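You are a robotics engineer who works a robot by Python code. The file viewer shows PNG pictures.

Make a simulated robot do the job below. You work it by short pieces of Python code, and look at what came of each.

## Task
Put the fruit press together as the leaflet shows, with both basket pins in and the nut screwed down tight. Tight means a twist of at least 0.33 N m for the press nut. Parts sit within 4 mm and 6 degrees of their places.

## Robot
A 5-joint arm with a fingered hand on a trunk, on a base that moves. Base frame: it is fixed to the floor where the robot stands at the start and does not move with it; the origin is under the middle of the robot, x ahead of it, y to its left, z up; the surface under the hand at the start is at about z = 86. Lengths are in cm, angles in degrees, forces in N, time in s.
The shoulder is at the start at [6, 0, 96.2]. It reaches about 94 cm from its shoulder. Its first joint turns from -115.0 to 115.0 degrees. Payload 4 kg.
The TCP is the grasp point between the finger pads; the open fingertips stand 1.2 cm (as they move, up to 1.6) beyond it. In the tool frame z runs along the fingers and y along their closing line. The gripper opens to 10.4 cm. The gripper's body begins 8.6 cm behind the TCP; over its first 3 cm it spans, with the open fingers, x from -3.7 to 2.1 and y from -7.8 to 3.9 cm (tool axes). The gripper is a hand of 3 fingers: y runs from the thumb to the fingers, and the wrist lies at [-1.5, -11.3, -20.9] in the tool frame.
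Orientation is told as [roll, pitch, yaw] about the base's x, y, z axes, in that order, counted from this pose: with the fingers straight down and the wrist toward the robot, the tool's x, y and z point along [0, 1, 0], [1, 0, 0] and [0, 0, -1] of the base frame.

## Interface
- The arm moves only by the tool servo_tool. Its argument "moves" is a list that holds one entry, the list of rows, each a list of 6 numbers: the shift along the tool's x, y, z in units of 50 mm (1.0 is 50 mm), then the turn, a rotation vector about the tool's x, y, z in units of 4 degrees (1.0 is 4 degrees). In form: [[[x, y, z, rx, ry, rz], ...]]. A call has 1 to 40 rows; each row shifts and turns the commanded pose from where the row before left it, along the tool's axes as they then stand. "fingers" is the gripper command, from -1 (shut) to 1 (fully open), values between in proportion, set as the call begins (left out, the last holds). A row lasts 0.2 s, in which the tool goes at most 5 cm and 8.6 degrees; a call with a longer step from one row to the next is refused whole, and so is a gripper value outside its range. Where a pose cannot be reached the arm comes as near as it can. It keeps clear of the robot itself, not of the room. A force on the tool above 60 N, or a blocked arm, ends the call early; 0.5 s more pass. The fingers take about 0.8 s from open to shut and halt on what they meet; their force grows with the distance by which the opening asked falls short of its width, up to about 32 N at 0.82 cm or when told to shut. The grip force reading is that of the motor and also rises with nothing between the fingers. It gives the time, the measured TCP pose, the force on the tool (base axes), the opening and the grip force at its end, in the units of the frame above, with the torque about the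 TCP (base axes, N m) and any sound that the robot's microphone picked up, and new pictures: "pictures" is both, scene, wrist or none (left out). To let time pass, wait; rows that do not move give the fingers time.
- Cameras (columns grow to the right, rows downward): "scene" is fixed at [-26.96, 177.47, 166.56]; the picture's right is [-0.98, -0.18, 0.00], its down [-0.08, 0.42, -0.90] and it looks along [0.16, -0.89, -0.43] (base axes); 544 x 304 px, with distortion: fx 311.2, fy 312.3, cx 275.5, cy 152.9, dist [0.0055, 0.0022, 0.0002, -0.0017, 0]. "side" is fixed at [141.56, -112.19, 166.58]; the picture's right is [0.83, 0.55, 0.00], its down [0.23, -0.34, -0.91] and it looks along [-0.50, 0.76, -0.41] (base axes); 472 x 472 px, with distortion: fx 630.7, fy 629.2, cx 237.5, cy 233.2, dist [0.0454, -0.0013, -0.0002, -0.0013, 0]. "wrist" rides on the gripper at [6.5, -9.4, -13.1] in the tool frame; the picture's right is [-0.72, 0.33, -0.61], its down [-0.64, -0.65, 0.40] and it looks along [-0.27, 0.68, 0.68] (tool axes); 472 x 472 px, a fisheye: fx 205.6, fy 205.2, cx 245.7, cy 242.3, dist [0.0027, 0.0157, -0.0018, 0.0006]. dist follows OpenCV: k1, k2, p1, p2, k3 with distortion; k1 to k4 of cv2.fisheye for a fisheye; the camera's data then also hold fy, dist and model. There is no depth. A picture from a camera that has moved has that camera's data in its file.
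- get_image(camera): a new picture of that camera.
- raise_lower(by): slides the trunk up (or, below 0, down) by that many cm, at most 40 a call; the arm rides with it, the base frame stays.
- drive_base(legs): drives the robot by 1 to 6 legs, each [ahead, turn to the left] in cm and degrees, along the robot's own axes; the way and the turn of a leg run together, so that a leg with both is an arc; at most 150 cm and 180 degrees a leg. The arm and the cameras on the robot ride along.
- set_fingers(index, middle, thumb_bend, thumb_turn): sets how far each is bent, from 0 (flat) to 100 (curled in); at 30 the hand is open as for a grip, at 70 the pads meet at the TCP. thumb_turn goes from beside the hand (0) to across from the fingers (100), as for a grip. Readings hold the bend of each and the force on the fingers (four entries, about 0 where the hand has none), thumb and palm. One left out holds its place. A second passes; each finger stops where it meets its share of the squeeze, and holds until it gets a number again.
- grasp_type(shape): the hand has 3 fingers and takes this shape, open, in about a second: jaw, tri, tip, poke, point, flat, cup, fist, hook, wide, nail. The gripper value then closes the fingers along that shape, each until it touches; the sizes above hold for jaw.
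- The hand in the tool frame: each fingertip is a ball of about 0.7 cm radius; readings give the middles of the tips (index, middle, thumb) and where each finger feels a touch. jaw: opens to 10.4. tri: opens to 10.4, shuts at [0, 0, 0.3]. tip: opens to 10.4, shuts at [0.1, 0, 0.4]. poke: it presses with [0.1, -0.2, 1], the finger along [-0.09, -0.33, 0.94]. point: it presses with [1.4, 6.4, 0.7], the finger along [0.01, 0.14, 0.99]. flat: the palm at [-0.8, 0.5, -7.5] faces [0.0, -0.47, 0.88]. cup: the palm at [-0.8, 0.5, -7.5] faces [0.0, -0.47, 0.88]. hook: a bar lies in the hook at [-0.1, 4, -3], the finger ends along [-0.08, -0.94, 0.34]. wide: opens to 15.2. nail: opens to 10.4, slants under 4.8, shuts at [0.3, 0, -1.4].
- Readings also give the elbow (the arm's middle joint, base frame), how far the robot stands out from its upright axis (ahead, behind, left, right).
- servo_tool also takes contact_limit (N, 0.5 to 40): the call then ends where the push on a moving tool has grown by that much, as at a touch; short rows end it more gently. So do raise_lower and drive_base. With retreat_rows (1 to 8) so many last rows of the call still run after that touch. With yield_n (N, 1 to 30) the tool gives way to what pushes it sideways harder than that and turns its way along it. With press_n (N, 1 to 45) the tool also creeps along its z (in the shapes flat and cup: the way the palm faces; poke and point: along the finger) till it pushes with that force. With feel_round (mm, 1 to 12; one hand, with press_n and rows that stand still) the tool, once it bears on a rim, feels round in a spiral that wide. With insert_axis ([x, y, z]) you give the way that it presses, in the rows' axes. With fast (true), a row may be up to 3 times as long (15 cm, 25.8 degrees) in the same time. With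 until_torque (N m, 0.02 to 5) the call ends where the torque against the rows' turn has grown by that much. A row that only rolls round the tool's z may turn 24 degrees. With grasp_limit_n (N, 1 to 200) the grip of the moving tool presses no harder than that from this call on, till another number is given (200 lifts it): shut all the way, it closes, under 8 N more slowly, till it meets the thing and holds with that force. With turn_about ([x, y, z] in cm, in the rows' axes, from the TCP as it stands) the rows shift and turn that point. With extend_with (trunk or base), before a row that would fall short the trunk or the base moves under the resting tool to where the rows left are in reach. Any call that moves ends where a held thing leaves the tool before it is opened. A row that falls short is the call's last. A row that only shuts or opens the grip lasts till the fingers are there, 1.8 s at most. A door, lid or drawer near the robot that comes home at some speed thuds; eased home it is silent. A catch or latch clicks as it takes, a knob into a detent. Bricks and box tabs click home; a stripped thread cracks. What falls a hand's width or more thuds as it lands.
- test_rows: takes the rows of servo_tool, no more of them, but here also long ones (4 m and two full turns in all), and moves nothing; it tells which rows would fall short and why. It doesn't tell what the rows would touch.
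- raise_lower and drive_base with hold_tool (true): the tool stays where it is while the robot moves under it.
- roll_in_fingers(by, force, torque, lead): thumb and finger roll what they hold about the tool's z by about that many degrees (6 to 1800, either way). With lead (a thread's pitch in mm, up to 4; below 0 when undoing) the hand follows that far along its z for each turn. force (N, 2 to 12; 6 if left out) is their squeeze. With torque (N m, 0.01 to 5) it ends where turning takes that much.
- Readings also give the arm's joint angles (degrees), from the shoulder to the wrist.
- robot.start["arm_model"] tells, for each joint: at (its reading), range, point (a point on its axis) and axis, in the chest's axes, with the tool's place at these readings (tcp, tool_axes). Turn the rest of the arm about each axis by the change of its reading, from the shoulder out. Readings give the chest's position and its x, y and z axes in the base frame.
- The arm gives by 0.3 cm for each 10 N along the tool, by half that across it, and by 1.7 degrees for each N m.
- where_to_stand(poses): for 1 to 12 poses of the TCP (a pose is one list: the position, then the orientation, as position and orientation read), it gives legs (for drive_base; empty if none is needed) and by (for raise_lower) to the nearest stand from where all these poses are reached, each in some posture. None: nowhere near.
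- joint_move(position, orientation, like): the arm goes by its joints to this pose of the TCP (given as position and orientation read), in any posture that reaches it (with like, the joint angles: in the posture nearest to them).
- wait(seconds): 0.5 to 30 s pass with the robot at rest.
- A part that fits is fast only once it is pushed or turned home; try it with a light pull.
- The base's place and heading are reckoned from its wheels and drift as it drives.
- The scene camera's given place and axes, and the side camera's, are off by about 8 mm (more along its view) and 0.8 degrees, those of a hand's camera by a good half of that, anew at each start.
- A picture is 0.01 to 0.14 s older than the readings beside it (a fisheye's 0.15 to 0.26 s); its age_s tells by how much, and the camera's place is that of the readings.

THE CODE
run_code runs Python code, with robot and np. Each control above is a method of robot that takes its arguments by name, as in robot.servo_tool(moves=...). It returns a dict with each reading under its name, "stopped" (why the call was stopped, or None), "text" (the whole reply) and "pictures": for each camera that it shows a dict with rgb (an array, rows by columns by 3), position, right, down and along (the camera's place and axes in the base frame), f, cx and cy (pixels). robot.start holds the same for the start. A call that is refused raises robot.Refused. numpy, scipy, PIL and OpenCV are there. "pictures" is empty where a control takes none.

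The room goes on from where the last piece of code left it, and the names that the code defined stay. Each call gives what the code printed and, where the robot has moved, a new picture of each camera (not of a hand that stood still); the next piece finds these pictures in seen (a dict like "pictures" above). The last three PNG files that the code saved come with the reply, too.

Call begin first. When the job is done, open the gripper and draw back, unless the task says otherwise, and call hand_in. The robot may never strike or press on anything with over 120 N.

Request:
begin()

```text
The code runs in /workdir/runs/start0.
time: 0.0
position: [56.35, 2.38, 120.25]
orientation: [0.4, -0.1, 0.3]
contact_force: [-1.0, 0.2, 0.5]
moment: [-0.01, 0.01, 0.01]
grip_width: 10.36
grasp_force: 0.1
shape: jaw
bend: [30.0, 30.0, 30.0, 97.0]
finger forces: [0.0, 0.1, 0.0, 0.0, 0.1, 0.1]
fingertips: [[0.47, 5.78, 0.35], [-1.11, 5.93, 0.37], [-0.07, -5.94, 0.18]]
joint angles: [-0.9, 2.5, 0.0, 75.1, 0.0, 65.4, 0.7]
elbow: [10.96, -0.01, 129.74]
trunk travel left (down, up): [-47.5, 51.5]
robot x, y, heading: [0.52, -0.13, -0.0]
stands out: [64.0, 28.6, 32.6, 32.6]
chest position: [0.01, -0.09, 96.09]
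chest axes: [[1.0, 0.0, 0.0], [0.0, 1.0, -0.0001], [0.0, 0.0001, 1.0]]
at 0 s; pictures: scene, wrist, side
```

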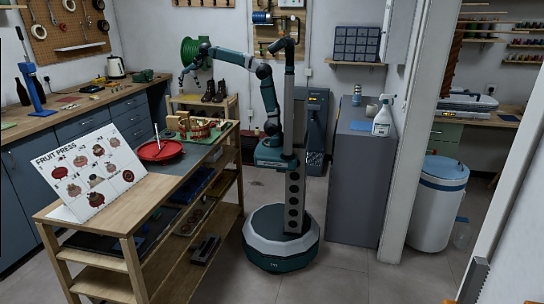

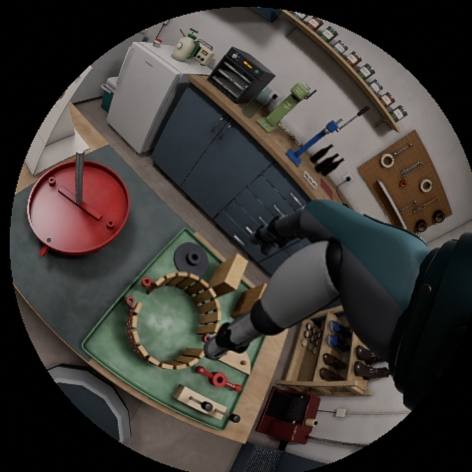

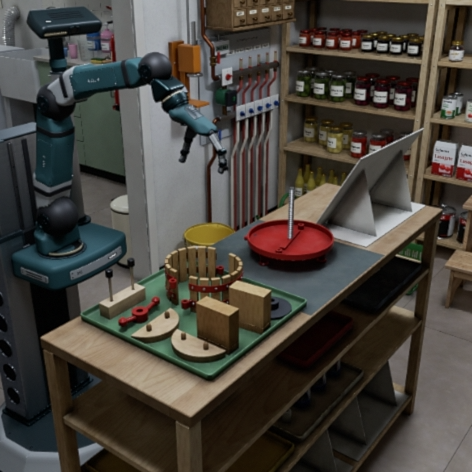

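```python
from PIL import Image
import cv2, json
print(robot.start.keys())
print(robot.start['arm_model'])
for k,v in robot.start['pictures'].items():
    print(k,{a:b for a,b in v.items() if a!='rgb'})
def up(img,box,s,name):
    im=Image.fromarray(img).crop(box); im=im.resize((int(im.width*s),int(im.height*s)),Image.LANCZOS); im.save(name)
P=robot.start['pictures']
up(P['scene']['rgb'],(20,100,250,240),5,'a.png')
up(P['side']['rgb'],(60,170,350,400),4,'b.png')
up(P['wrist']['rgb'],(0,140,300,450),3.5,'c.png')
```

```text
dict_keys(['stopped', 'text', 'time', 'position', 'orientation', 'contact_force', 'moment', 'grip_width', 'grasp_force', 'shape', 'bend', 'finger forces', 'fingertips', 'joint angles', 'elbow', 'trunk travel left (down, up)', 'robot x, y, heading', 'stands out', 'chest position', 'chest axes', 'pictures', 'arm_model'])
{'at': [-0.91, 2.49, 0.0, 75.13, 0.0, 65.38, 0.74], 'range': [[-112.0, 112.0], [-18.0, 155.0], [0.0, 0.0], [2.0, 147.0], [0.0, 0.0], [-115.0, 115.0], [-172.0, 172.0]], 'point': [[6.0, -0.01, -9.99], [6.0, -0.01, 0.01], [6.44, 0.0, 10.18], [11.21, 0.07, 33.75], [21.49, 0.24, 39.83], [45.04, 0.61, 45.0], [49.25, 0.68, 39.41]], 'axis': [[0.0, 0.0001, -1.0], [-0.0159, 0.9999, 0.0001], [0.0, 0.0, 0.0], [-0.0159, 0.9999, 0.0001], [0.0, 0.0, 0.0], [-0.0159, 0.9999, 0.0001], [0.6017, 0.0096, -0.7987]], 'slides': [False, False, False, False, False, False, False], 'tcp': [56.37, 2.35, 24.09], 'tool_axes': [[-0.0056, 1.0, 0.0079], [1.0, 0.0056, -0.0001], [-0.0002, 0.0079, -1.0]]}
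scene {'position': array([-26.96, 177.47, 166.56]), 'right': array([-0.9839, -0.1789,  0.    ]), 'down': array([-0.0769,  0.4227, -0.903 ]), 'along': array([ 0.1616, -0.8884, -0.4296]), 'f': 311.2, 'cx': 275.5, 'cy': 152.9, 'fy': 312.3, 'dist': array([ 0.0055,  0.0022,  0.0002, -0.0017,  0.    ]), 'model': 'radial', 'age_s': 0.047}
wrist {'position': array([ 46.98,   8.65, 133.53]), 'right': array([ 0.3308, -0.7224,  0.6072]), 'down': array([-0.6487, -0.6413, -0.4096]), 'along': array([ 0.6853, -0.2584, -0.6808]), 'f': 205.6, 'cx': 245.7, 'cy': 242.3, 'fy': 205.2, 'dist': array([ 0.0027,  0.0157, -0.0018,  0.0006]), 'model': 'fisheye', 'age_s': 0.217}
side {'position': array([ 141.56, -112.19,  166.58]), 'right': array([0.835 , 0.5503, 0.    ]), 'down': array([ 0.2252, -0.3418, -0.9124]), 'along': array([-0.5021,  0.7618, -0.4093]), 'f': 630.7, 'cx': 237.5, 'cy': 233.2, 'fy': 629.2, 'dist': array([ 0.0454, -0.0013, -0.0002, -0.0013,  0.    ]), 'model': 'radial', 'age_s': 0.034}
at 0 s; pictures: a.png, b.png, c.png
```

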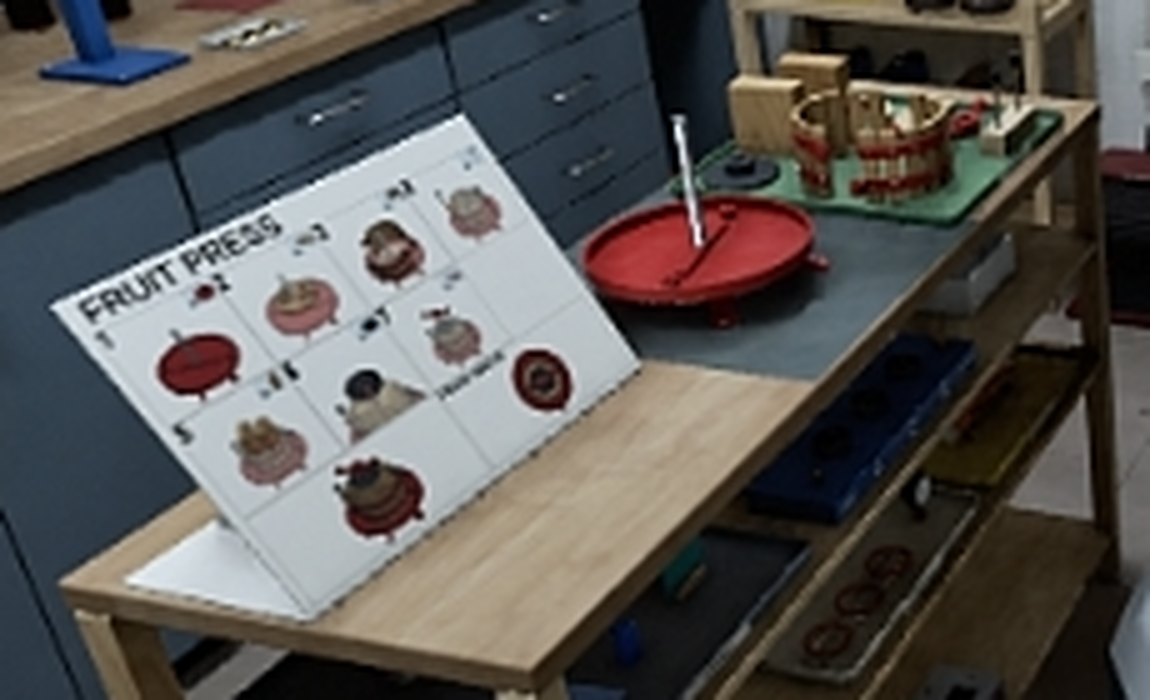

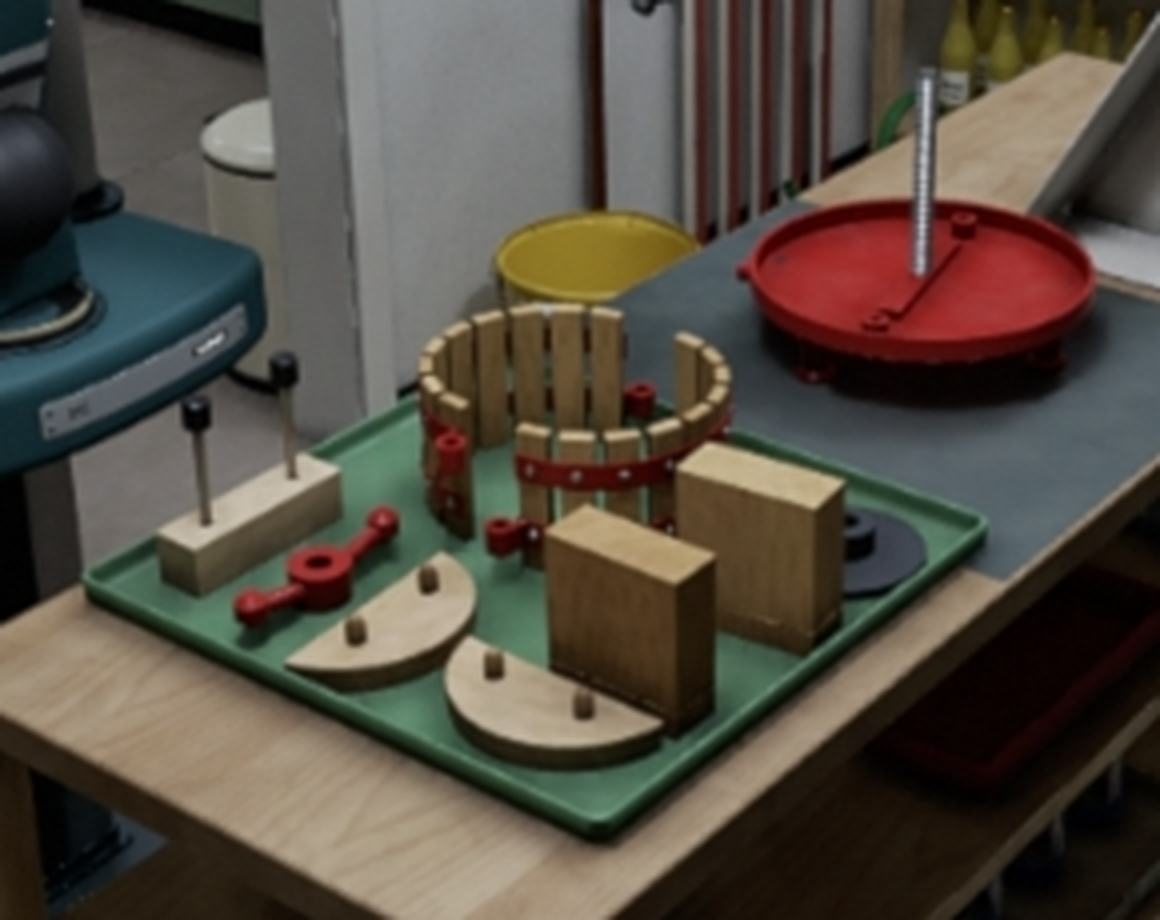

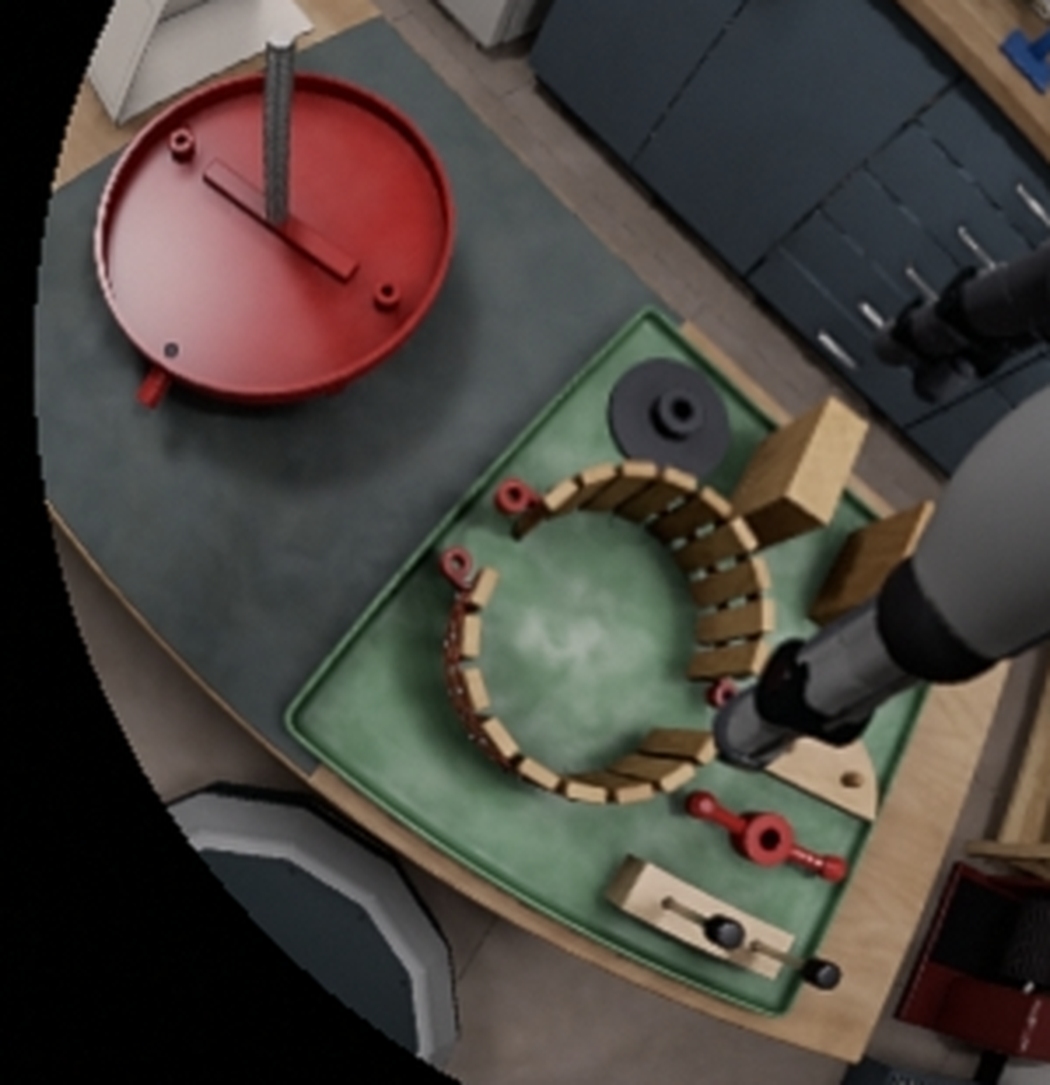

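```python
from scipy.spatial.transform import Rotation as Rot
from scipy.optimize import least_squares
import time as _t
np.set_printoptions(precision=2,suppress=True,linewidth=160)
def camR(c): return np.array([c['right'],c['down'],c['along']],float).T
def proj(c,X):
    X=np.atleast_2d(np.array(X,float)); p=(X-np.array(c['position']))@camR(c)
    d=c['dist']
    if c['model']=='fisheye':
        r=np.hypot(p[:,0],p[:,1])+1e-12; th=np.arctan2(r,p[:,2])
        td=th*(1+d[0]*th**2+d[1]*th**4+d[2]*th**6+d[3]*th**8)
        return np.c_[c['cx']+c['f']*td*p[:,0]/r, c['cy']+c['fy']*td*p[:,1]/r]
    x=p[:,0]/p[:,2];y=p[:,1]/p[:,2];r2=x*x+y*y
    k=1+d[0]*r2+d[1]*r2**2+d[4]*r2**3
    xd=x*k+2*d[2]*x*y+d[3]*(r2+2*x*x); yd=y*k+d[2]*(r2+2*y*y)+2*d[3]*x*y
    return np.c_[c['cx']+c['f']*xd,c['cy']+c['fy']*yd]
def ray(c,uv):
    uv=np.atleast_2d(np.array(uv,float)); d=c['dist']
    x=(uv[:,0]-c['cx'])/c['f'];y=(uv[:,1]-c['cy'])/c['fy']
    if c['model']=='fisheye':
        td=np.hypot(x,y)+1e-12; th=td.copy()
        for i in range(20):
            f=th*(1+d[0]*th**2+d[1]*th**4+d[2]*th**6+d[3]*th**8)-td
            th-=f/(1+3*d[0]*th**2+5*d[1]*th**4+7*d[2]*th**6+9*d[3]*th**8)
        v=np.c_[np.sin(th)*x/td,np.sin(th)*y/td,np.cos(th)]
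    else:
        q=cv2.undistortPoints(np.c_[x,y][:,None,:],np.eye(3),np.array(d,float))[:,0]
        v=np.c_[q,np.ones(len(q))]; v/=np.linalg.norm(v,axis=1)[:,None]
    return v@camR(c).T
def onz(c,uv,z):
    v=ray(c,uv); o=np.array(c['position']); return o+v*((z-o[2])/v[:,2])[:,None]
def tri(obs):
    A=np.zeros((3,3));b=np.zeros(3)
    for c,uv in obs:
        v=ray(c,uv)[0];M=np.eye(3)-np.outer(v,v);A+=M;b+=M@np.array(c['position'])
    X=np.linalg.solve(A,b)
    return X,[float(np.round(np.linalg.norm(proj(c,X)[0]-uv),1)) for c,uv in obs]
R0=np.array([[0,1,0],[1,0,0],[0,0,-1]],float).T
def ori2R(o): return Rot.from_euler('xyz',o,degrees=True).as_matrix()@R0
def R2ori(R): return Rot.from_matrix(R@R0.T).as_euler('xyz',degrees=True)
print(ori2R(robot.start['orientation']).T)
S,W,D=P['scene'],P['wrist'],P['side']
print('spindle top',tri([(S,(20+680/5,100+118/5)),(W,(281/3.5,140+42/3.5)),(D,(60+927/4,170+72/4))]))
print('spindle bot',tri([(S,(20+698/5,100+246/5)),(W,(277/3.5,140+220/3.5)),(D,(60+921/4,170+272/4))]))
print('leaflet bottom',onz(S,[(20+310/5,100+615/5),(20+640/5,100+370/5)],86))
print('table corners',onz(S,[(20+60/5,100+582/5),(20+533/5,100+668/5),(20+1098/5,100+103/5)],86))
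print('table corners side',onz(D,[(41,338),(190,417),(442,208)],86))
print('leaflet top',tri([(S,(20+52/5,100+305/5)),(D,(422,129))]),tri([(S,(20+462/5,100+115/5)),(D,(359,162))]))
print('tray',onz(D,[(60+88/4,170+580/4),(60+603/4,170+826/4),(60+985/4,170+520/4)],87.5))
print('tray',onz(W,[(290/3.5,140+715/3.5),(650/3.5,140+310/3.5),(780/3.5,140+1012/3.5)],87.5))
import os; print(os.getcwd())
```

```text
[[-0.01  1.    0.01]
 [ 1.    0.01  0.  ]
 [ 0.    0.01 -1.  ]]
spindle top (array([ 64.77,  31.47, 107.43]), [2.0, 5.5, 0.5])
spindle bot (array([64.9 , 31.62, 92.34]), [2.2, 4.7, 0.7])
leaflet bottom [[69.07 90.24 86.  ]
 [64.74 48.22 86.  ]]
table corners [[ 92.79  89.99  86.  ]
 [ 47.32  92.98  86.  ]
 [ 40.83 -40.91  86.  ]]
table corners side [[ 37.56 -35.26  86.  ]
 [ 81.95 -38.01  86.  ]
 [ 89.42  93.78  86.  ]]
leaflet top (array([ 80.61,  91.29, 113.34]), [2.5, 2.5]) (array([ 77.73,  47.88, 113.06]), [2.3, 3.7])
tray [[ 39.92 -24.86  87.5 ]
 [ 79.2  -27.43  87.5 ]
 [ 81.05  10.55  87.5 ]]
tray [[ 43.05  11.44  87.5 ]
 [ 81.73   8.82  87.5 ]
 [ 40.29 -25.48  87.5 ]]
/workdir/runs/start0
at 0 s; pictures: none, as the robot has not moved
```

```python
AM=robot.start['arm_model']
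JI=[0,1,3,5,6]
def fk_chest(q):  # q: 5 angles
    R=np.eye(3);t=np.zeros(3);pts=[]
    for k,j in enumerate(JI):
        a=np.array(AM['axis'][j]);a=a/np.linalg.norm(a);p=np.array(AM['point'][j])
        pts.append(R@p+t)
        Rj=Rot.from_rotvec(a*np.radians(q[k]-AM['at'][j])).as_matrix()
        t=R@(p-Rj@p)+t;R=R@Rj
    T=np.array(AM['tool_axes']).T
    u,s,vt=np.linalg.svd(T);T=u@vt
    return R@np.array(AM['tcp'])+t,R@T,pts
last=robot.start
def chest(r=None):
    r=r or last
    return np.array(r['chest position']),np.array(r['chest axes']).T
def fk(q,ch=None):
    cp,cR=ch or chest()
    p,R,pts=fk_chest(q)
    return cp+cR@p,cR@R,[cp+cR@x for x in pts]
def qnow(r=None):
    r=r or last
    return np.array(r['joint angles'])[JI]
QL=np.array([AM['range'][j] for j in JI])
print(fk(qnow()))
Rt=ori2R(robot.start['orientation']);pt=np.array(robot.start['position'])
CAMp=Rt.T@(W['position']-pt);CAMR=Rt.T@camR(W)
print(CAMp,CAMR.T)
print('roll axis in tool',Rt.T@np.array(AM['axis'][6]), 'wrist',Rt.T@(fk(qnow())[2][3]-pt),Rt.T@(fk(qnow())[2][4]-pt))
def camfrom(p,R):
    c=dict(W);c['position']=p+R@CAMp;M=R@CAMR;c['right'],c['down'],c['along']=M.T;return c
def look_pose(cam_pos,target,q0,ch=None,w=30):
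    def f(q):
        p,R,_=fk(q,ch);c=camfrom(p,R)
        d=np.array(target)-c['position'];d/=np.linalg.norm(d)
        return np.r_[c['position']-cam_pos,w*(c['along']-d)]
    s=least_squares(f,q0,bounds=(QL[:,0]+3,QL[:,1]-3));return s.x,s.cost
for cp in [(48,62,114),(45,58,116),(52,68,114)]:
  for q0 in [(-55,20,60,40,0),(-55,20,60,20,90),(-55,20,60,20,-90),(-55,20,60,20,160),(-55,20,60,20,-160)]:
    q,c=look_pose(np.array(cp),(73,69,100),q0)
    p,R,pts=fk(q);print(cp,q,round(c,2),p,R2ori(R),pts[3])
```

```text
(array([ 56.38,   2.25, 120.19]), array([[-0.01,  1.  , -0.  ],
       [ 1.  ,  0.01,  0.01],
       [ 0.01, -0.  , -1.  ]]), [array([ 6.01, -0.1 , 86.1 ]), array([ 6.01, -0.1 , 96.1 ]), array([ 11.23,  -0.02, 129.84]), array([ 45.05,   0.52, 141.1 ]), array([ 49.26,   0.59, 135.51])])
[  6.41  -9.31 -13.25] [[-0.72  0.33 -0.61]
 [-0.64 -0.65  0.4 ]
 [-0.27  0.68  0.68]]
roll axis in tool [0.  0.6 0.8] wrist [ -1.66 -11.27 -20.88] [ -1.65  -7.07 -15.29]
(48, 62, 114) [-47.27  65.97  12.3   43.53  27.73] 7.0 [ 61.63  64.51 102.91] [ 24.36 -16.48  24.47] [ 51.11  48.73 117.37]
(48, 62, 114) [-47.27  65.97  12.3   43.53  27.73] 7.0 [ 61.63  64.51 102.91] [ 24.36 -16.48  24.47] [ 51.11  48.73 117.37]
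(48, 62, 114) [-47.27  65.96  12.31  43.52  27.73] 7.0 [ 61.63  64.51 102.91] [ 24.36 -16.48  24.47] [ 51.11  48.73 117.37]
(48, 62, 114) [-47.27  65.96  12.3   43.52  27.73] 7.0 [ 61.63  64.51 102.91] [ 24.36 -16.48  24.47] [ 51.11  48.73 117.37]
(48, 62, 114) [ -51.37   66.99   12.3    38.44 -169.  ] 149.62 [ 63.34  68.21 108.05] [-131.87   76.89   93.57] [ 47.73  52.12 116.19]
(45, 58, 116) [-47.79  44.93  47.96  28.3   25.42] 2.55 [ 58.31  61.86 105.07] [ 22.69 -17.78  26.69] [ 47.81  45.99 119.43]
(45, 58, 116) [-47.79  44.93  47.96  28.3   25.42] 2.55 [ 58.31  61.86 105.07] [ 22.69 -17.78  26.69] [ 47.81  45.99 119.43]
(45, 58, 116) [-47.79  44.93  47.96  28.3   25.42] 2.55 [ 58.31  61.86 105.07] [ 22.69 -17.78  26.69] [ 47.81  45.99 119.43]
(45, 58, 116) [-47.79  44.93  47.96  28.3   25.42] 2.55 [ 58.31  61.86 105.07] [ 22.69 -17.78  26.69] [ 47.81  45.99 119.43]
(45, 58, 116) [ -51.86   44.56   50.41   21.74 -169.  ] 145.26 [ 59.93  65.09 110.56] [-134.7    76.13   91.31] [ 44.37  48.76 118.31]
(52, 68, 114) [-47.42  69.67  12.3   34.52  52.08] 30.49 [ 63.03  67.47 101.65] [45.77 -9.83  7.68] [ 51.82  49.76 113.03]
(52, 68, 114) [-47.42  69.67  12.3   34.52  52.09] 30.49 [ 63.03  67.47 101.65] [45.77 -9.83  7.67] [ 51.82  49.76 113.03]
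(52, 68, 114) [-47.42  69.67  12.3   34.53  52.08] 30.49 [ 63.03  67.47 101.65] [45.77 -9.83  7.68] [ 51.82  49.76 113.03]
(52, 68, 114) [-47.42  69.67  12.3   34.52  52.09] 30.49 [ 63.03  67.47 101.65] [45.77 -9.83  7.67] [ 51.82  49.76 113.03]
(52, 68, 114) [ -51.42   69.3    12.3    31.66 -169.  ] 186.19 [ 64.11  69.29 107.09] [-142.36   73.32   83.48] [ 48.16  52.75 113.47]
at 0 s; pictures: none, as the robot has not moved
```

```python
LOG=[]
def upd(r,show=True):
    global last
    last=r
    if show: print('t',r['time'],'p',r['position'],'o',r['orientation'],'F',r['contact_force'],'M',r['moment'],'w',r['grip_width'],'g',r['grasp_force'],'ff',r.get('finger forces'),'stop',r['stopped'], ('SOUND '+str(r['sound'])) if 'sound' in r else '')
    return r
def pose(r=None):
    r=r or last
    return np.array(r['position'],float),ori2R(r['orientation'])
def rows_from(poses,start=None):
    p,R=start or pose();rows=[]
    for p2,R2 in poses:
        rows.append([float(x) for x in np.r_[R.T@(p2-p)/5,Rot.from_matrix(R.T@R2).as_rotvec(degrees=True)/4]]);p,R=p2,R2
    return rows
def jpath(q0,q1,step=3.5,ang=6):
    ps=[fk(q0+(q1-q0)*s) for s in np.linspace(0,1,41)]
    L=sum(np.linalg.norm(a[0]-b[0]) for a,b in zip(ps,ps[1:]));A=sum(np.degrees(Rot.from_matrix(a[1].T@b[1]).magnitude()) for a,b in zip(ps,ps[1:]))
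    n=int(max(L/step,A/ang))+1
    return [fk(q0+(q1-q0)*s)[:2] for s in np.linspace(0,1,n+1)[1:]]
def goq(q1,**kw):
    q1=np.array(q1,float);rows=rows_from(jpath(qnow(),q1))
    for i in range(0,len(rows),40):
        r=upd(robot.servo_tool(moves=[rows[i:i+40]],**kw))
        if r['stopped']: break
    return r
def img(cam='wrist'):
    r=robot.get_image(camera=cam);return r['pictures'][cam]
def view(c,target,fov=60,n=1000,upv=(0,0,1),name=None,rgb=None):
    o=np.array(c['position']);a=np.array(target,float)-o;a/=np.linalg.norm(a)
    rt=np.cross(a,upv);rt/=np.linalg.norm(rt);dn=np.cross(a,rt);f=n/2/np.tan(np.radians(fov/2))
    u,v=np.meshgrid(np.arange(n)-n/2,np.arange(n)-n/2)
    X=o+a+(u.reshape(-1,1)*rt+v.reshape(-1,1)*dn)/f
    m=proj(c,X).reshape(n,n,2).astype(np.float32)
    im=cv2.remap(c['rgb'] if rgb is None else rgb,m[...,0],m[...,1],cv2.INTER_CUBIC)
    if name: Image.fromarray(im).save(name)
    return dict(rgb=im,position=o,right=rt,down=dn,along=a,f=f,fy=f,cx=n/2,cy=n/2,dist=np.zeros(5),model='radial')
q=qnow();q[0]=-47.8
r=goq(q);print(r['text'])
r=goq([-47.79,44.93,47.96,28.3,25.42]);print(r['text'])
c=img();L1=c
view(c,(73,69,100),90,1200,name='a.png');
```

```text
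t 2.9 p [38.83, 38.21, 120.21] o [0.2, 0.3, 47.3] F [0.1, 0.1, -0.1] M [-0.02, 0.0, 0.03] w 10.36 g 0.0 ff [0.0, 0.1, 0.0, 0.0, 0.0, 0.0] stop None 
time: 2.9
position: [38.83, 38.21, 120.21]
orientation: [0.2, 0.3, 47.3]
contact_force: [0.1, 0.1, -0.1]
moment: [-0.02, 0.0, 0.03]
grip_width: 10.36
grasp_force: 0.0
shape: jaw
bend: [30.0, 30.0, 30.0, 97.0]
finger forces: [0.0, 0.1, 0.0, 0.0, 0.0, 0.0]
fingertips: [[0.47, 5.78, 0.35], [-1.11, 5.93, 0.37], [-0.07, -5.94, 0.18]]
joint angles: [-47.6, 2.5, 0.0, 75.0, 0.0, 65.8, 0.4]
elbow: [9.34, 3.91, 129.88]
joints allow a turn about the tool's z of: [0.0, 0.0]
trunk travel left (down, up): [-47.5, 51.5]
robot x, y, heading: [0.52, -0.13, -0.0]
stands out: [45.4, 28.6, 44.0, 32.6]
chest position: [0.02, -0.09, 96.09]
chest axes: [[1.0, 0.0, -0.0001], [0.0, 1.0, -0.0001], [0.0001, 0.0001, 1.0]]
t 5.4 p [58.11, 62.05, 105.36] o [23.1, -18.0, 26.5] F [-0.5, 0.1, -0.3] M [0.03, 0.0, -0.05] w 10.36 g 0.1 ff [0.0, 0.1, 0.0, 0.1, 0.0, 0.1] stop None 
time: 5.4
position: [58.11, 62.05, 105.36]
orientation: [23.1, -18.0, 26.5]
contact_force: [-0.5, 0.1, -0.3]
moment: [0.03, 0.0, -0.05]
grip_width: 10.36
grasp_force: 0.1
shape: jaw
bend: [30.0, 30.0, 30.0, 97.0]
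finger forces: [0.0, 0.1, 0.0, 0.1, 0.0, 0.1]
fingertips: [[0.47, 5.78, 0.35], [-1.11, 5.93, 0.37], [-0.07, -5.94, 0.18]]
joint angles: [-47.9, 44.5, 0.0, 48.6, 0.0, 27.8, 25.7]
elbow: [23.54, 19.35, 117.53]
joints allow a turn about the tool's z of: [0.0, 0.0]
trunk travel left (down, up): [-47.5, 51.5]
robot x, y, heading: [0.52, -0.13, -0.0]
stands out: [65.4, 28.6, 66.2, 32.6]
chest position: [-0.01, -0.1, 96.1]
chest axes: [[1.0, 0.0, 0.0002], [0.0, 1.0, 0.0], [-0.0002, 0.0, 1.0]]
at 5 s; pictures: scene, wrist, side, a.png
```

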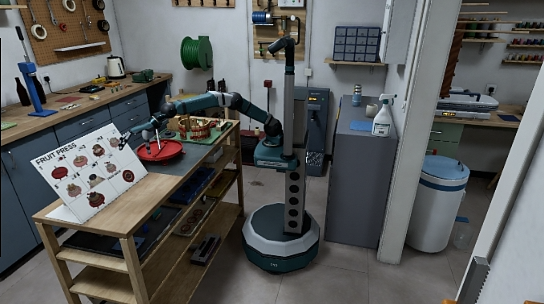

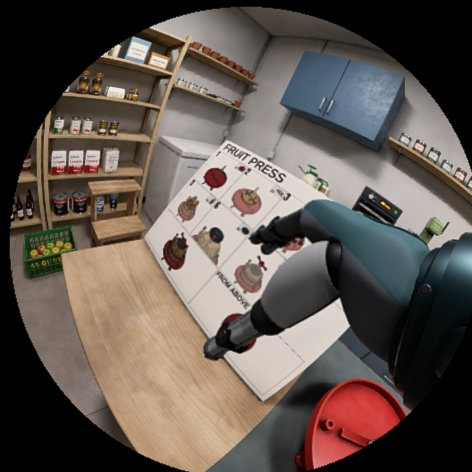

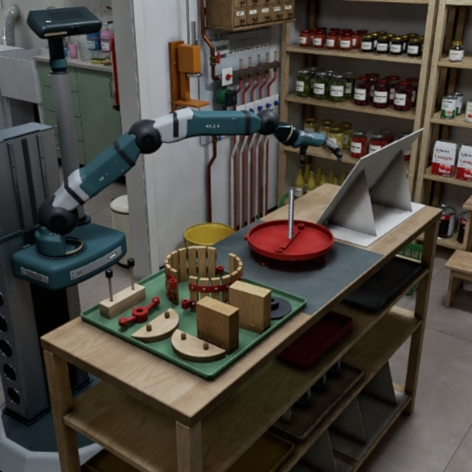

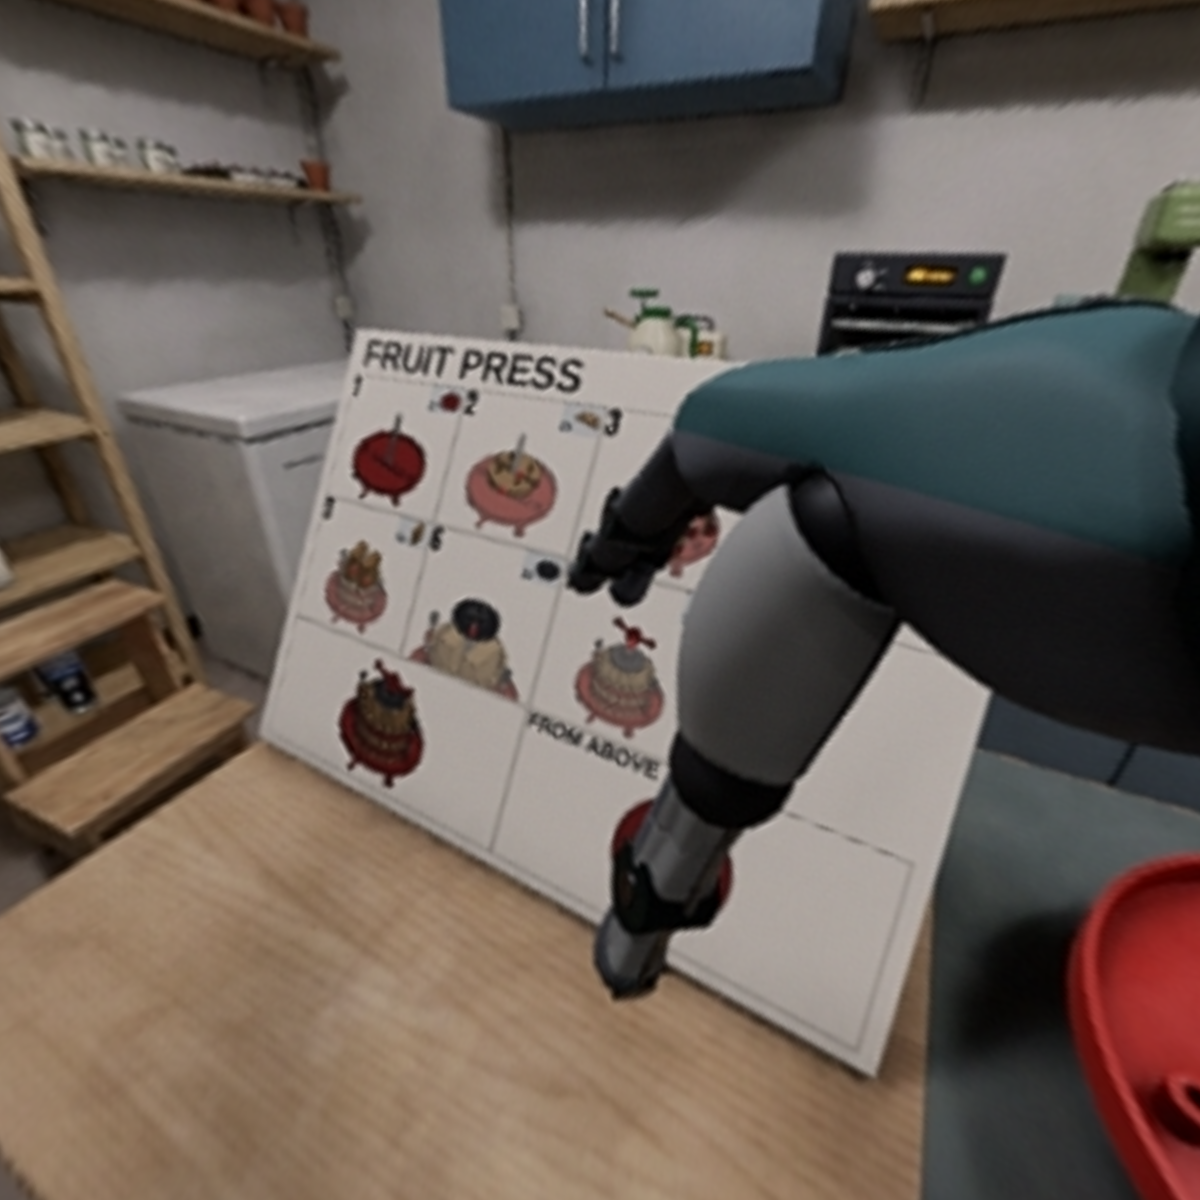

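```python
V=view(L1,(73,69,100),90,1200)
bl,br=onz(V,[(258,738),(877,1076)],86.2);print(bl,br)
tl,e=tri([(S,(20+52/5,100+305/5)),(D,(422,129)),(V,(358,330))]);print(tl,e)
ex=(br-bl)/np.linalg.norm(br-bl);ey=tl-bl;ey-=ex*(ey@ex);Hh=np.linalg.norm(ey);ey/=Hh;en=np.cross(ex,ey);Ww=np.linalg.norm(br-bl)
print(ex,ey,en,Ww,Hh)
def ortho(c,o,ex,ey,w,h,s,name=None):
    u,v=np.meshgrid(np.arange(int(w*s))/s,h-np.arange(int(h*s))/s)
    X=np.array(o)+u.reshape(-1,1)*np.array(ex)+v.reshape(-1,1)*np.array(ey)
    m=proj(c,X).reshape(u.shape+(2,)).astype(np.float32)
    im=cv2.remap(c['rgb'],m[...,0],m[...,1],cv2.INTER_CUBIC)
    if name: Image.fromarray(im).save(name)
    return im
ortho(L1,bl,ex,ey,Ww,Hh,30,'a.png');
ortho(S,bl,ex,ey,Ww,Hh,30,'b.png');
```

```text
[66.38 93.63 86.2 ] [62.14 51.18 86.2 ]
[ 80.76  91.07 113.11] [2.9, 2.2, 6.6]
[-0.1 -1.   0. ] [ 0.47 -0.05  0.88] [-0.88  0.09  0.48] 42.658425979101075 30.597939296947885
at 5 s; pictures: a.png, b.png
```

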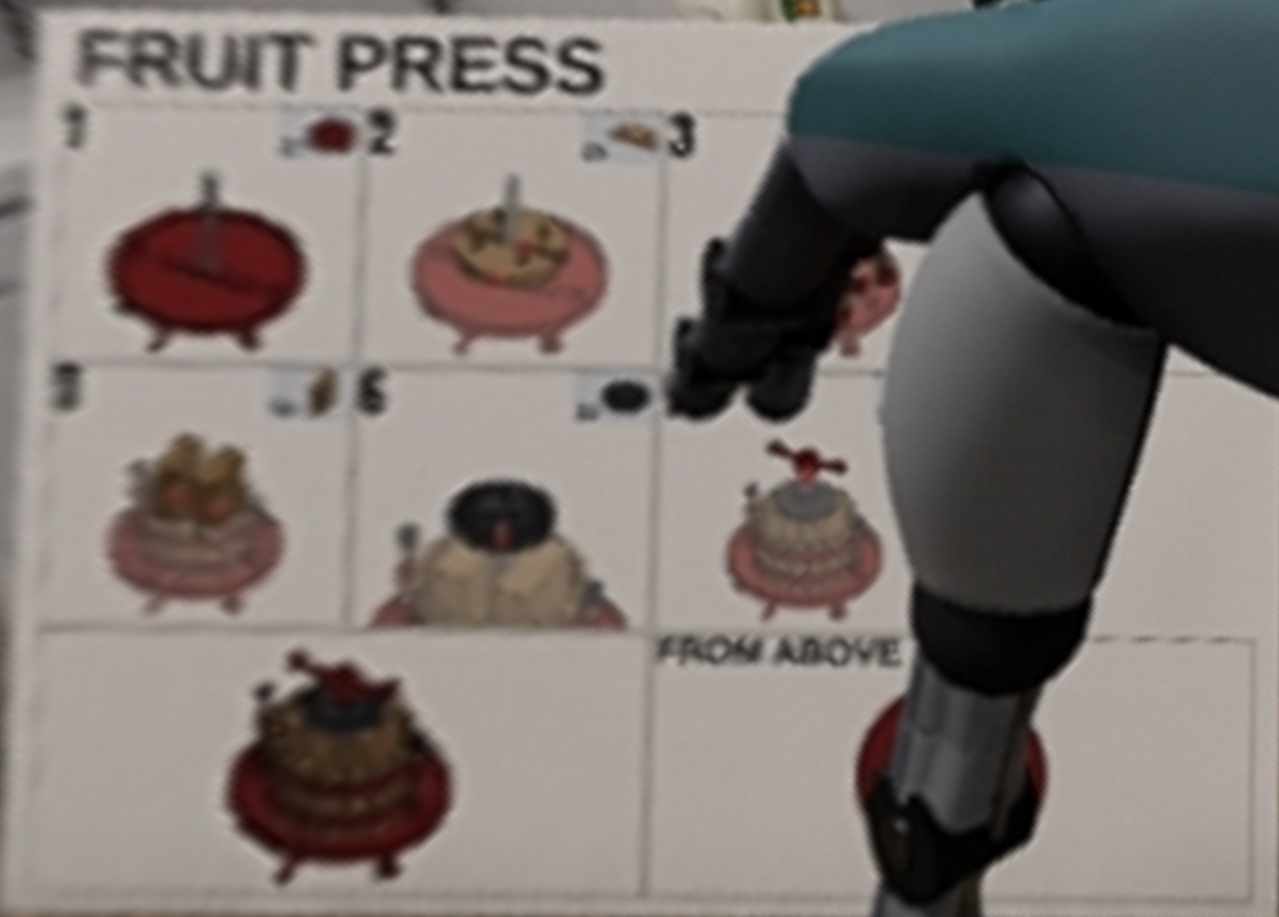

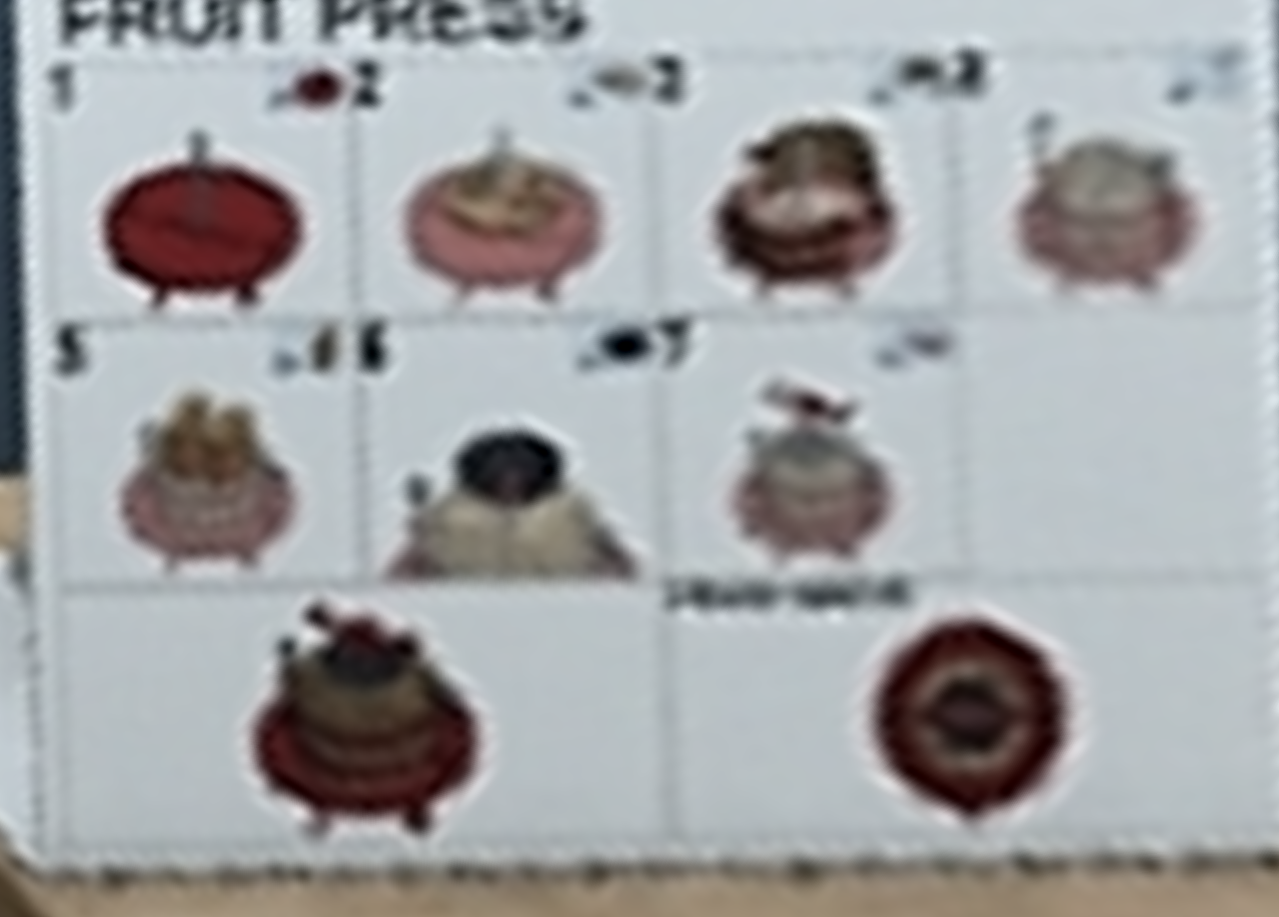

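```python
up(S['rgb'],(130,130,440,304),4,'a.png')
print('cab',onz(S,[(324,240),(378,250),(377,259),(399,266)],0))
print('base',onz(S,[(243,245),(322,245),(280,275)],3))
print('legs',onz(S,[(241,212)],0))
print(robot.where_to_stand(poses=[[65,31,100,0,0,0]]))
print(robot.where_to_stand(poses=[[65,31,100,0,0,80]]))
print(robot.where_to_stand(poses=[[60,0,95,0,0,-60]]))
```

```text
cab [[-30.22 -17.7    0.  ]
 [-70.73 -13.89   0.  ]
 [-68.97  -4.25   0.  ]
 [-83.54  -0.12   0.  ]]
base [[ 29.81   2.24   3.  ]
 [-28.9   -8.35   3.  ]
 [ -2.48  25.69   3.  ]]
legs [[ 44.06 -41.33   0.  ]]
{'stopped': None, 'text': 'legs: [[0.0, -90.0], [-30.0, 0.0], [0.0, 90.0]]\nby: 0.0', 'legs': [[0.0, -90.0], [-30.0, 0.0], [0.0, 90.0]], 'by': 0.0, 'pictures': {}}
{'stopped': None, 'text': 'legs: None\nby: None', 'legs': None, 'by': None, 'pictures': {}}
{'stopped': None, 'text': 'legs: None\nby: None', 'legs': None, 'by': None, 'pictures': {}}
at 5 s; pictures: scene, wrist, side, a.png
```

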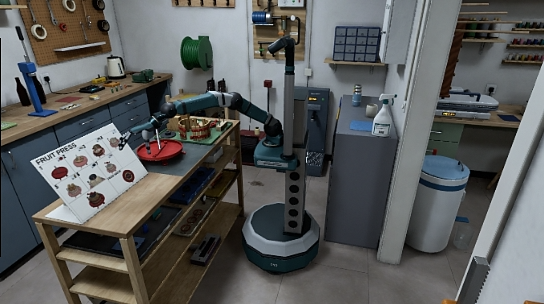

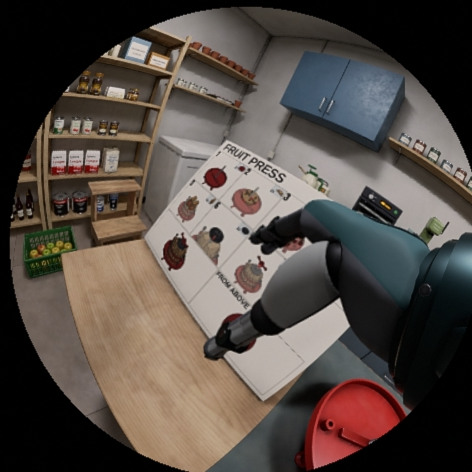

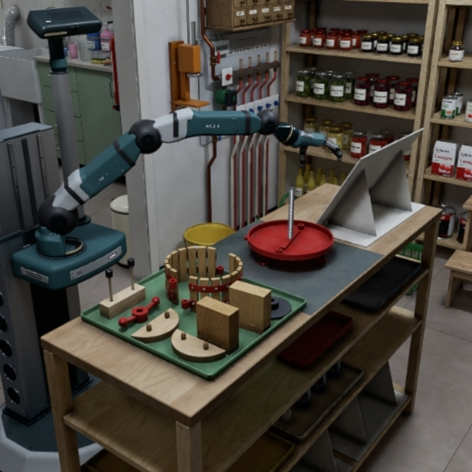

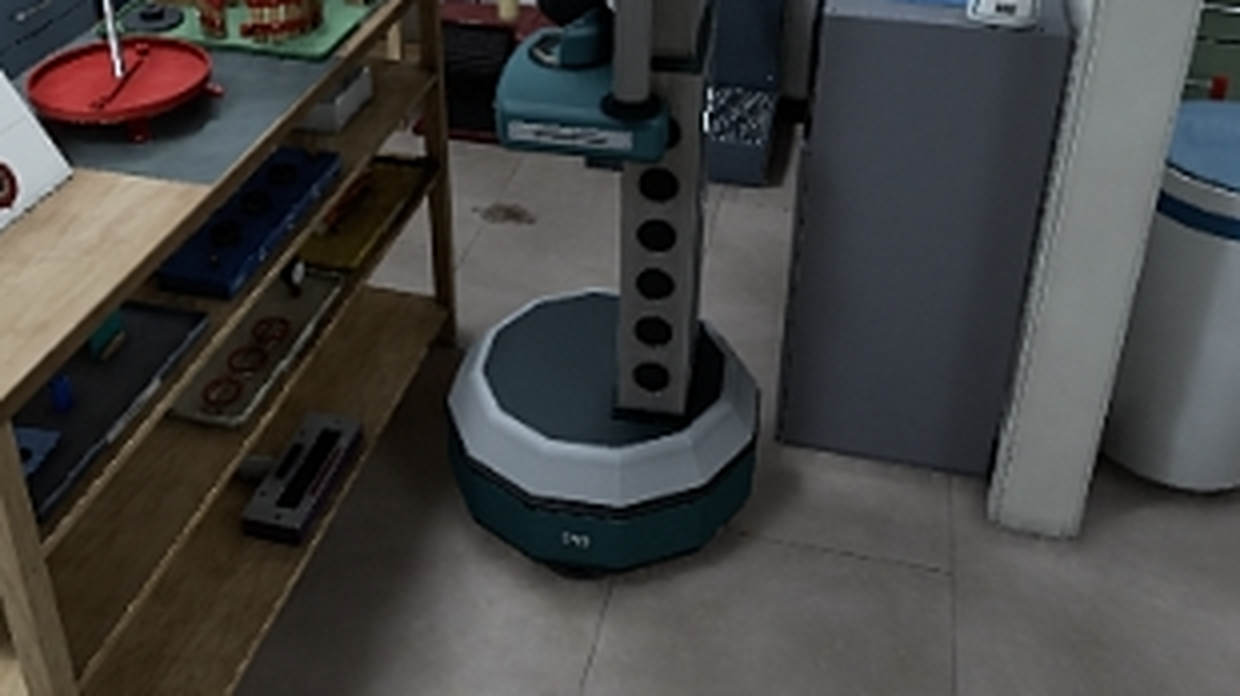

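```python
from scipy.optimize import minimize
r=upd(robot.grasp_type(shape='fist'));print(r['fingertips'])
c=img();Image.fromarray(c['rgb']).resize((944,944)).save('a.png')
def leafpt(u,v): return bl+ex*u/30+ey*(Hh-v/30)
PAN={1:leafpt(205,240),2:leafpt(510,240),3:leafpt(810,240),4:leafpt(1110,240),5:leafpt(200,500),6:leafpt(505,500),7:leafpt(805,500),8:leafpt(340,760),9:leafpt(950,770)}
HB=np.array([[x,y,z] for x in(-2.8,2.8) for y in(-5.2,4.1) for z in(-12.9,-1.2)])
def body(q,ch=None,HB=HB):
    p,R,pts=fk(q,ch)
    L=[(p+R@h,0) for h in HB]+[(p+R@CAMp,3),(pts[4],4.5),(pts[3],6)]+[(pts[3]+(pts[2]+np.array([0,0,4])-pts[3])*s,6) for s in np.linspace(0.1,1,7)]
    return np.array([l[0] for l in L]),np.array([l[1] for l in L]),p,R
def search(T,ch0,n=12,seed=0,dzr=(-15,25)):
    rs=np.random.RandomState(seed);best=None
    def ev(x):
        ch=(ch0[0]+[0,0,x[5]],ch0[1]);B,rr,p,R=body(x[:5],ch);c=camfrom(p,R)
        d=c['position']-T;dist=np.linalg.norm(d);inc=d@en/dist
        uv=proj(c,np.array([T+a*ex*4.5+b*ey*4 for a in(-1,1) for b in(-1,1)]))
        pen=np.sum(np.maximum(0,3.5-((B-bl)@en-rr))**2)+np.sum(np.maximum(0,91-(B[:,2]-rr))**2)
        dd=np.hypot(B[:,0]-65,B[:,1]-31.5);dd2=np.hypot(dd,np.maximum(0,B[:,2]-108))-rr
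        pen+=np.sum(np.maximum(0,5-dd2)**2)+np.sum(np.minimum(np.maximum(0,18+rr-dd),np.maximum(0,98+rr-B[:,2]))**2)
        pen+=np.sum(np.maximum(0,np.hypot(uv[:,0]-245,uv[:,1]-242)-225)**2)/50
        pen+=np.sum(np.minimum(np.maximum(0,uv[:,0]-255),np.maximum(0,uv[:,1]-190))**2)/50
        return dist/max(inc,0.05)**0.8+pen*3,dist,inc,pen
    for i in range(n):
        x0=np.r_[rs.uniform(-60,-30)+np.degrees(np.arctan2(ch0[1][1,0],ch0[1][0,0])),rs.uniform(40,80),rs.uniform(10,50),rs.uniform(-30,70),rs.uniform(-150,150),rs.uniform(*dzr)]
        s=minimize(lambda x:ev(x)[0],x0,bounds=[(a+3,b-3) for a,b in QL]+[dzr],method='L-BFGS-B',options=dict(maxiter=60))
        if best is None or s.fun<best.fun:best=s
    return best.x,ev(best.x)
for k in (2,3,5,9):
    t0=_t.time();print(k,PAN[k],search(PAN[k],chest(),n=4),_t.time()-t0)
```

```text
t 7.0 p [58.15, 61.95, 105.26] o [23.1, -18.0, 26.5] F [-0.7, 0.9, 1.3] M [-0.01, 0.02, -0.01] w 0.03 g 0.1 ff [0.1, 0.1, 0.1, 0.0, 0.0, 0.0] stop None 
[[0.54, -0.69, -5.31], [-1.01, -0.8, -5.14], [2.19, 2.13, -1.96]]
2 [ 75.39  75.64 106.07] (array([-50.32,  83.71,  12.3 , -28.7 , -41.73,  18.04]), (np.float64(30.387590311500674), np.float64(25.11683041162876), np.float64(0.7882005782426416), np.float64(0.0009522151810523521))) 2.2284679412841797
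3 [ 74.4   65.69 106.07] (array([-44.19,  83.71,  12.3 , -26.53, -35.19,  15.83]), (np.float64(20.01687086317045), np.float64(16.715489250578923), np.float64(0.7983924549256917), np.float64(0.0007717266181290022))) 2.1348750591278076
5 [72.32 86.34 98.45] (array([-60.03,  83.71,  12.3 ,  38.05, 110.73,  13.27]), (np.float64(38.47336439563539), np.float64(32.79617852322409), np.float64(0.8191922564276367), np.float64(0.0013463168561841795))) 1.8094003200531006
9 [65.57 61.89 90.54] (array([ -53.25,   83.11,   13.05,   12.77, -119.61,    6.73]), (np.float64(14.122100605971921), np.float64(12.201244462358906), np.float64(0.8354612112290917), np.float64(0.011218159346114299))) 3.0592939853668213
at 7 s; pictures: scene, wrist, side, a.png
```

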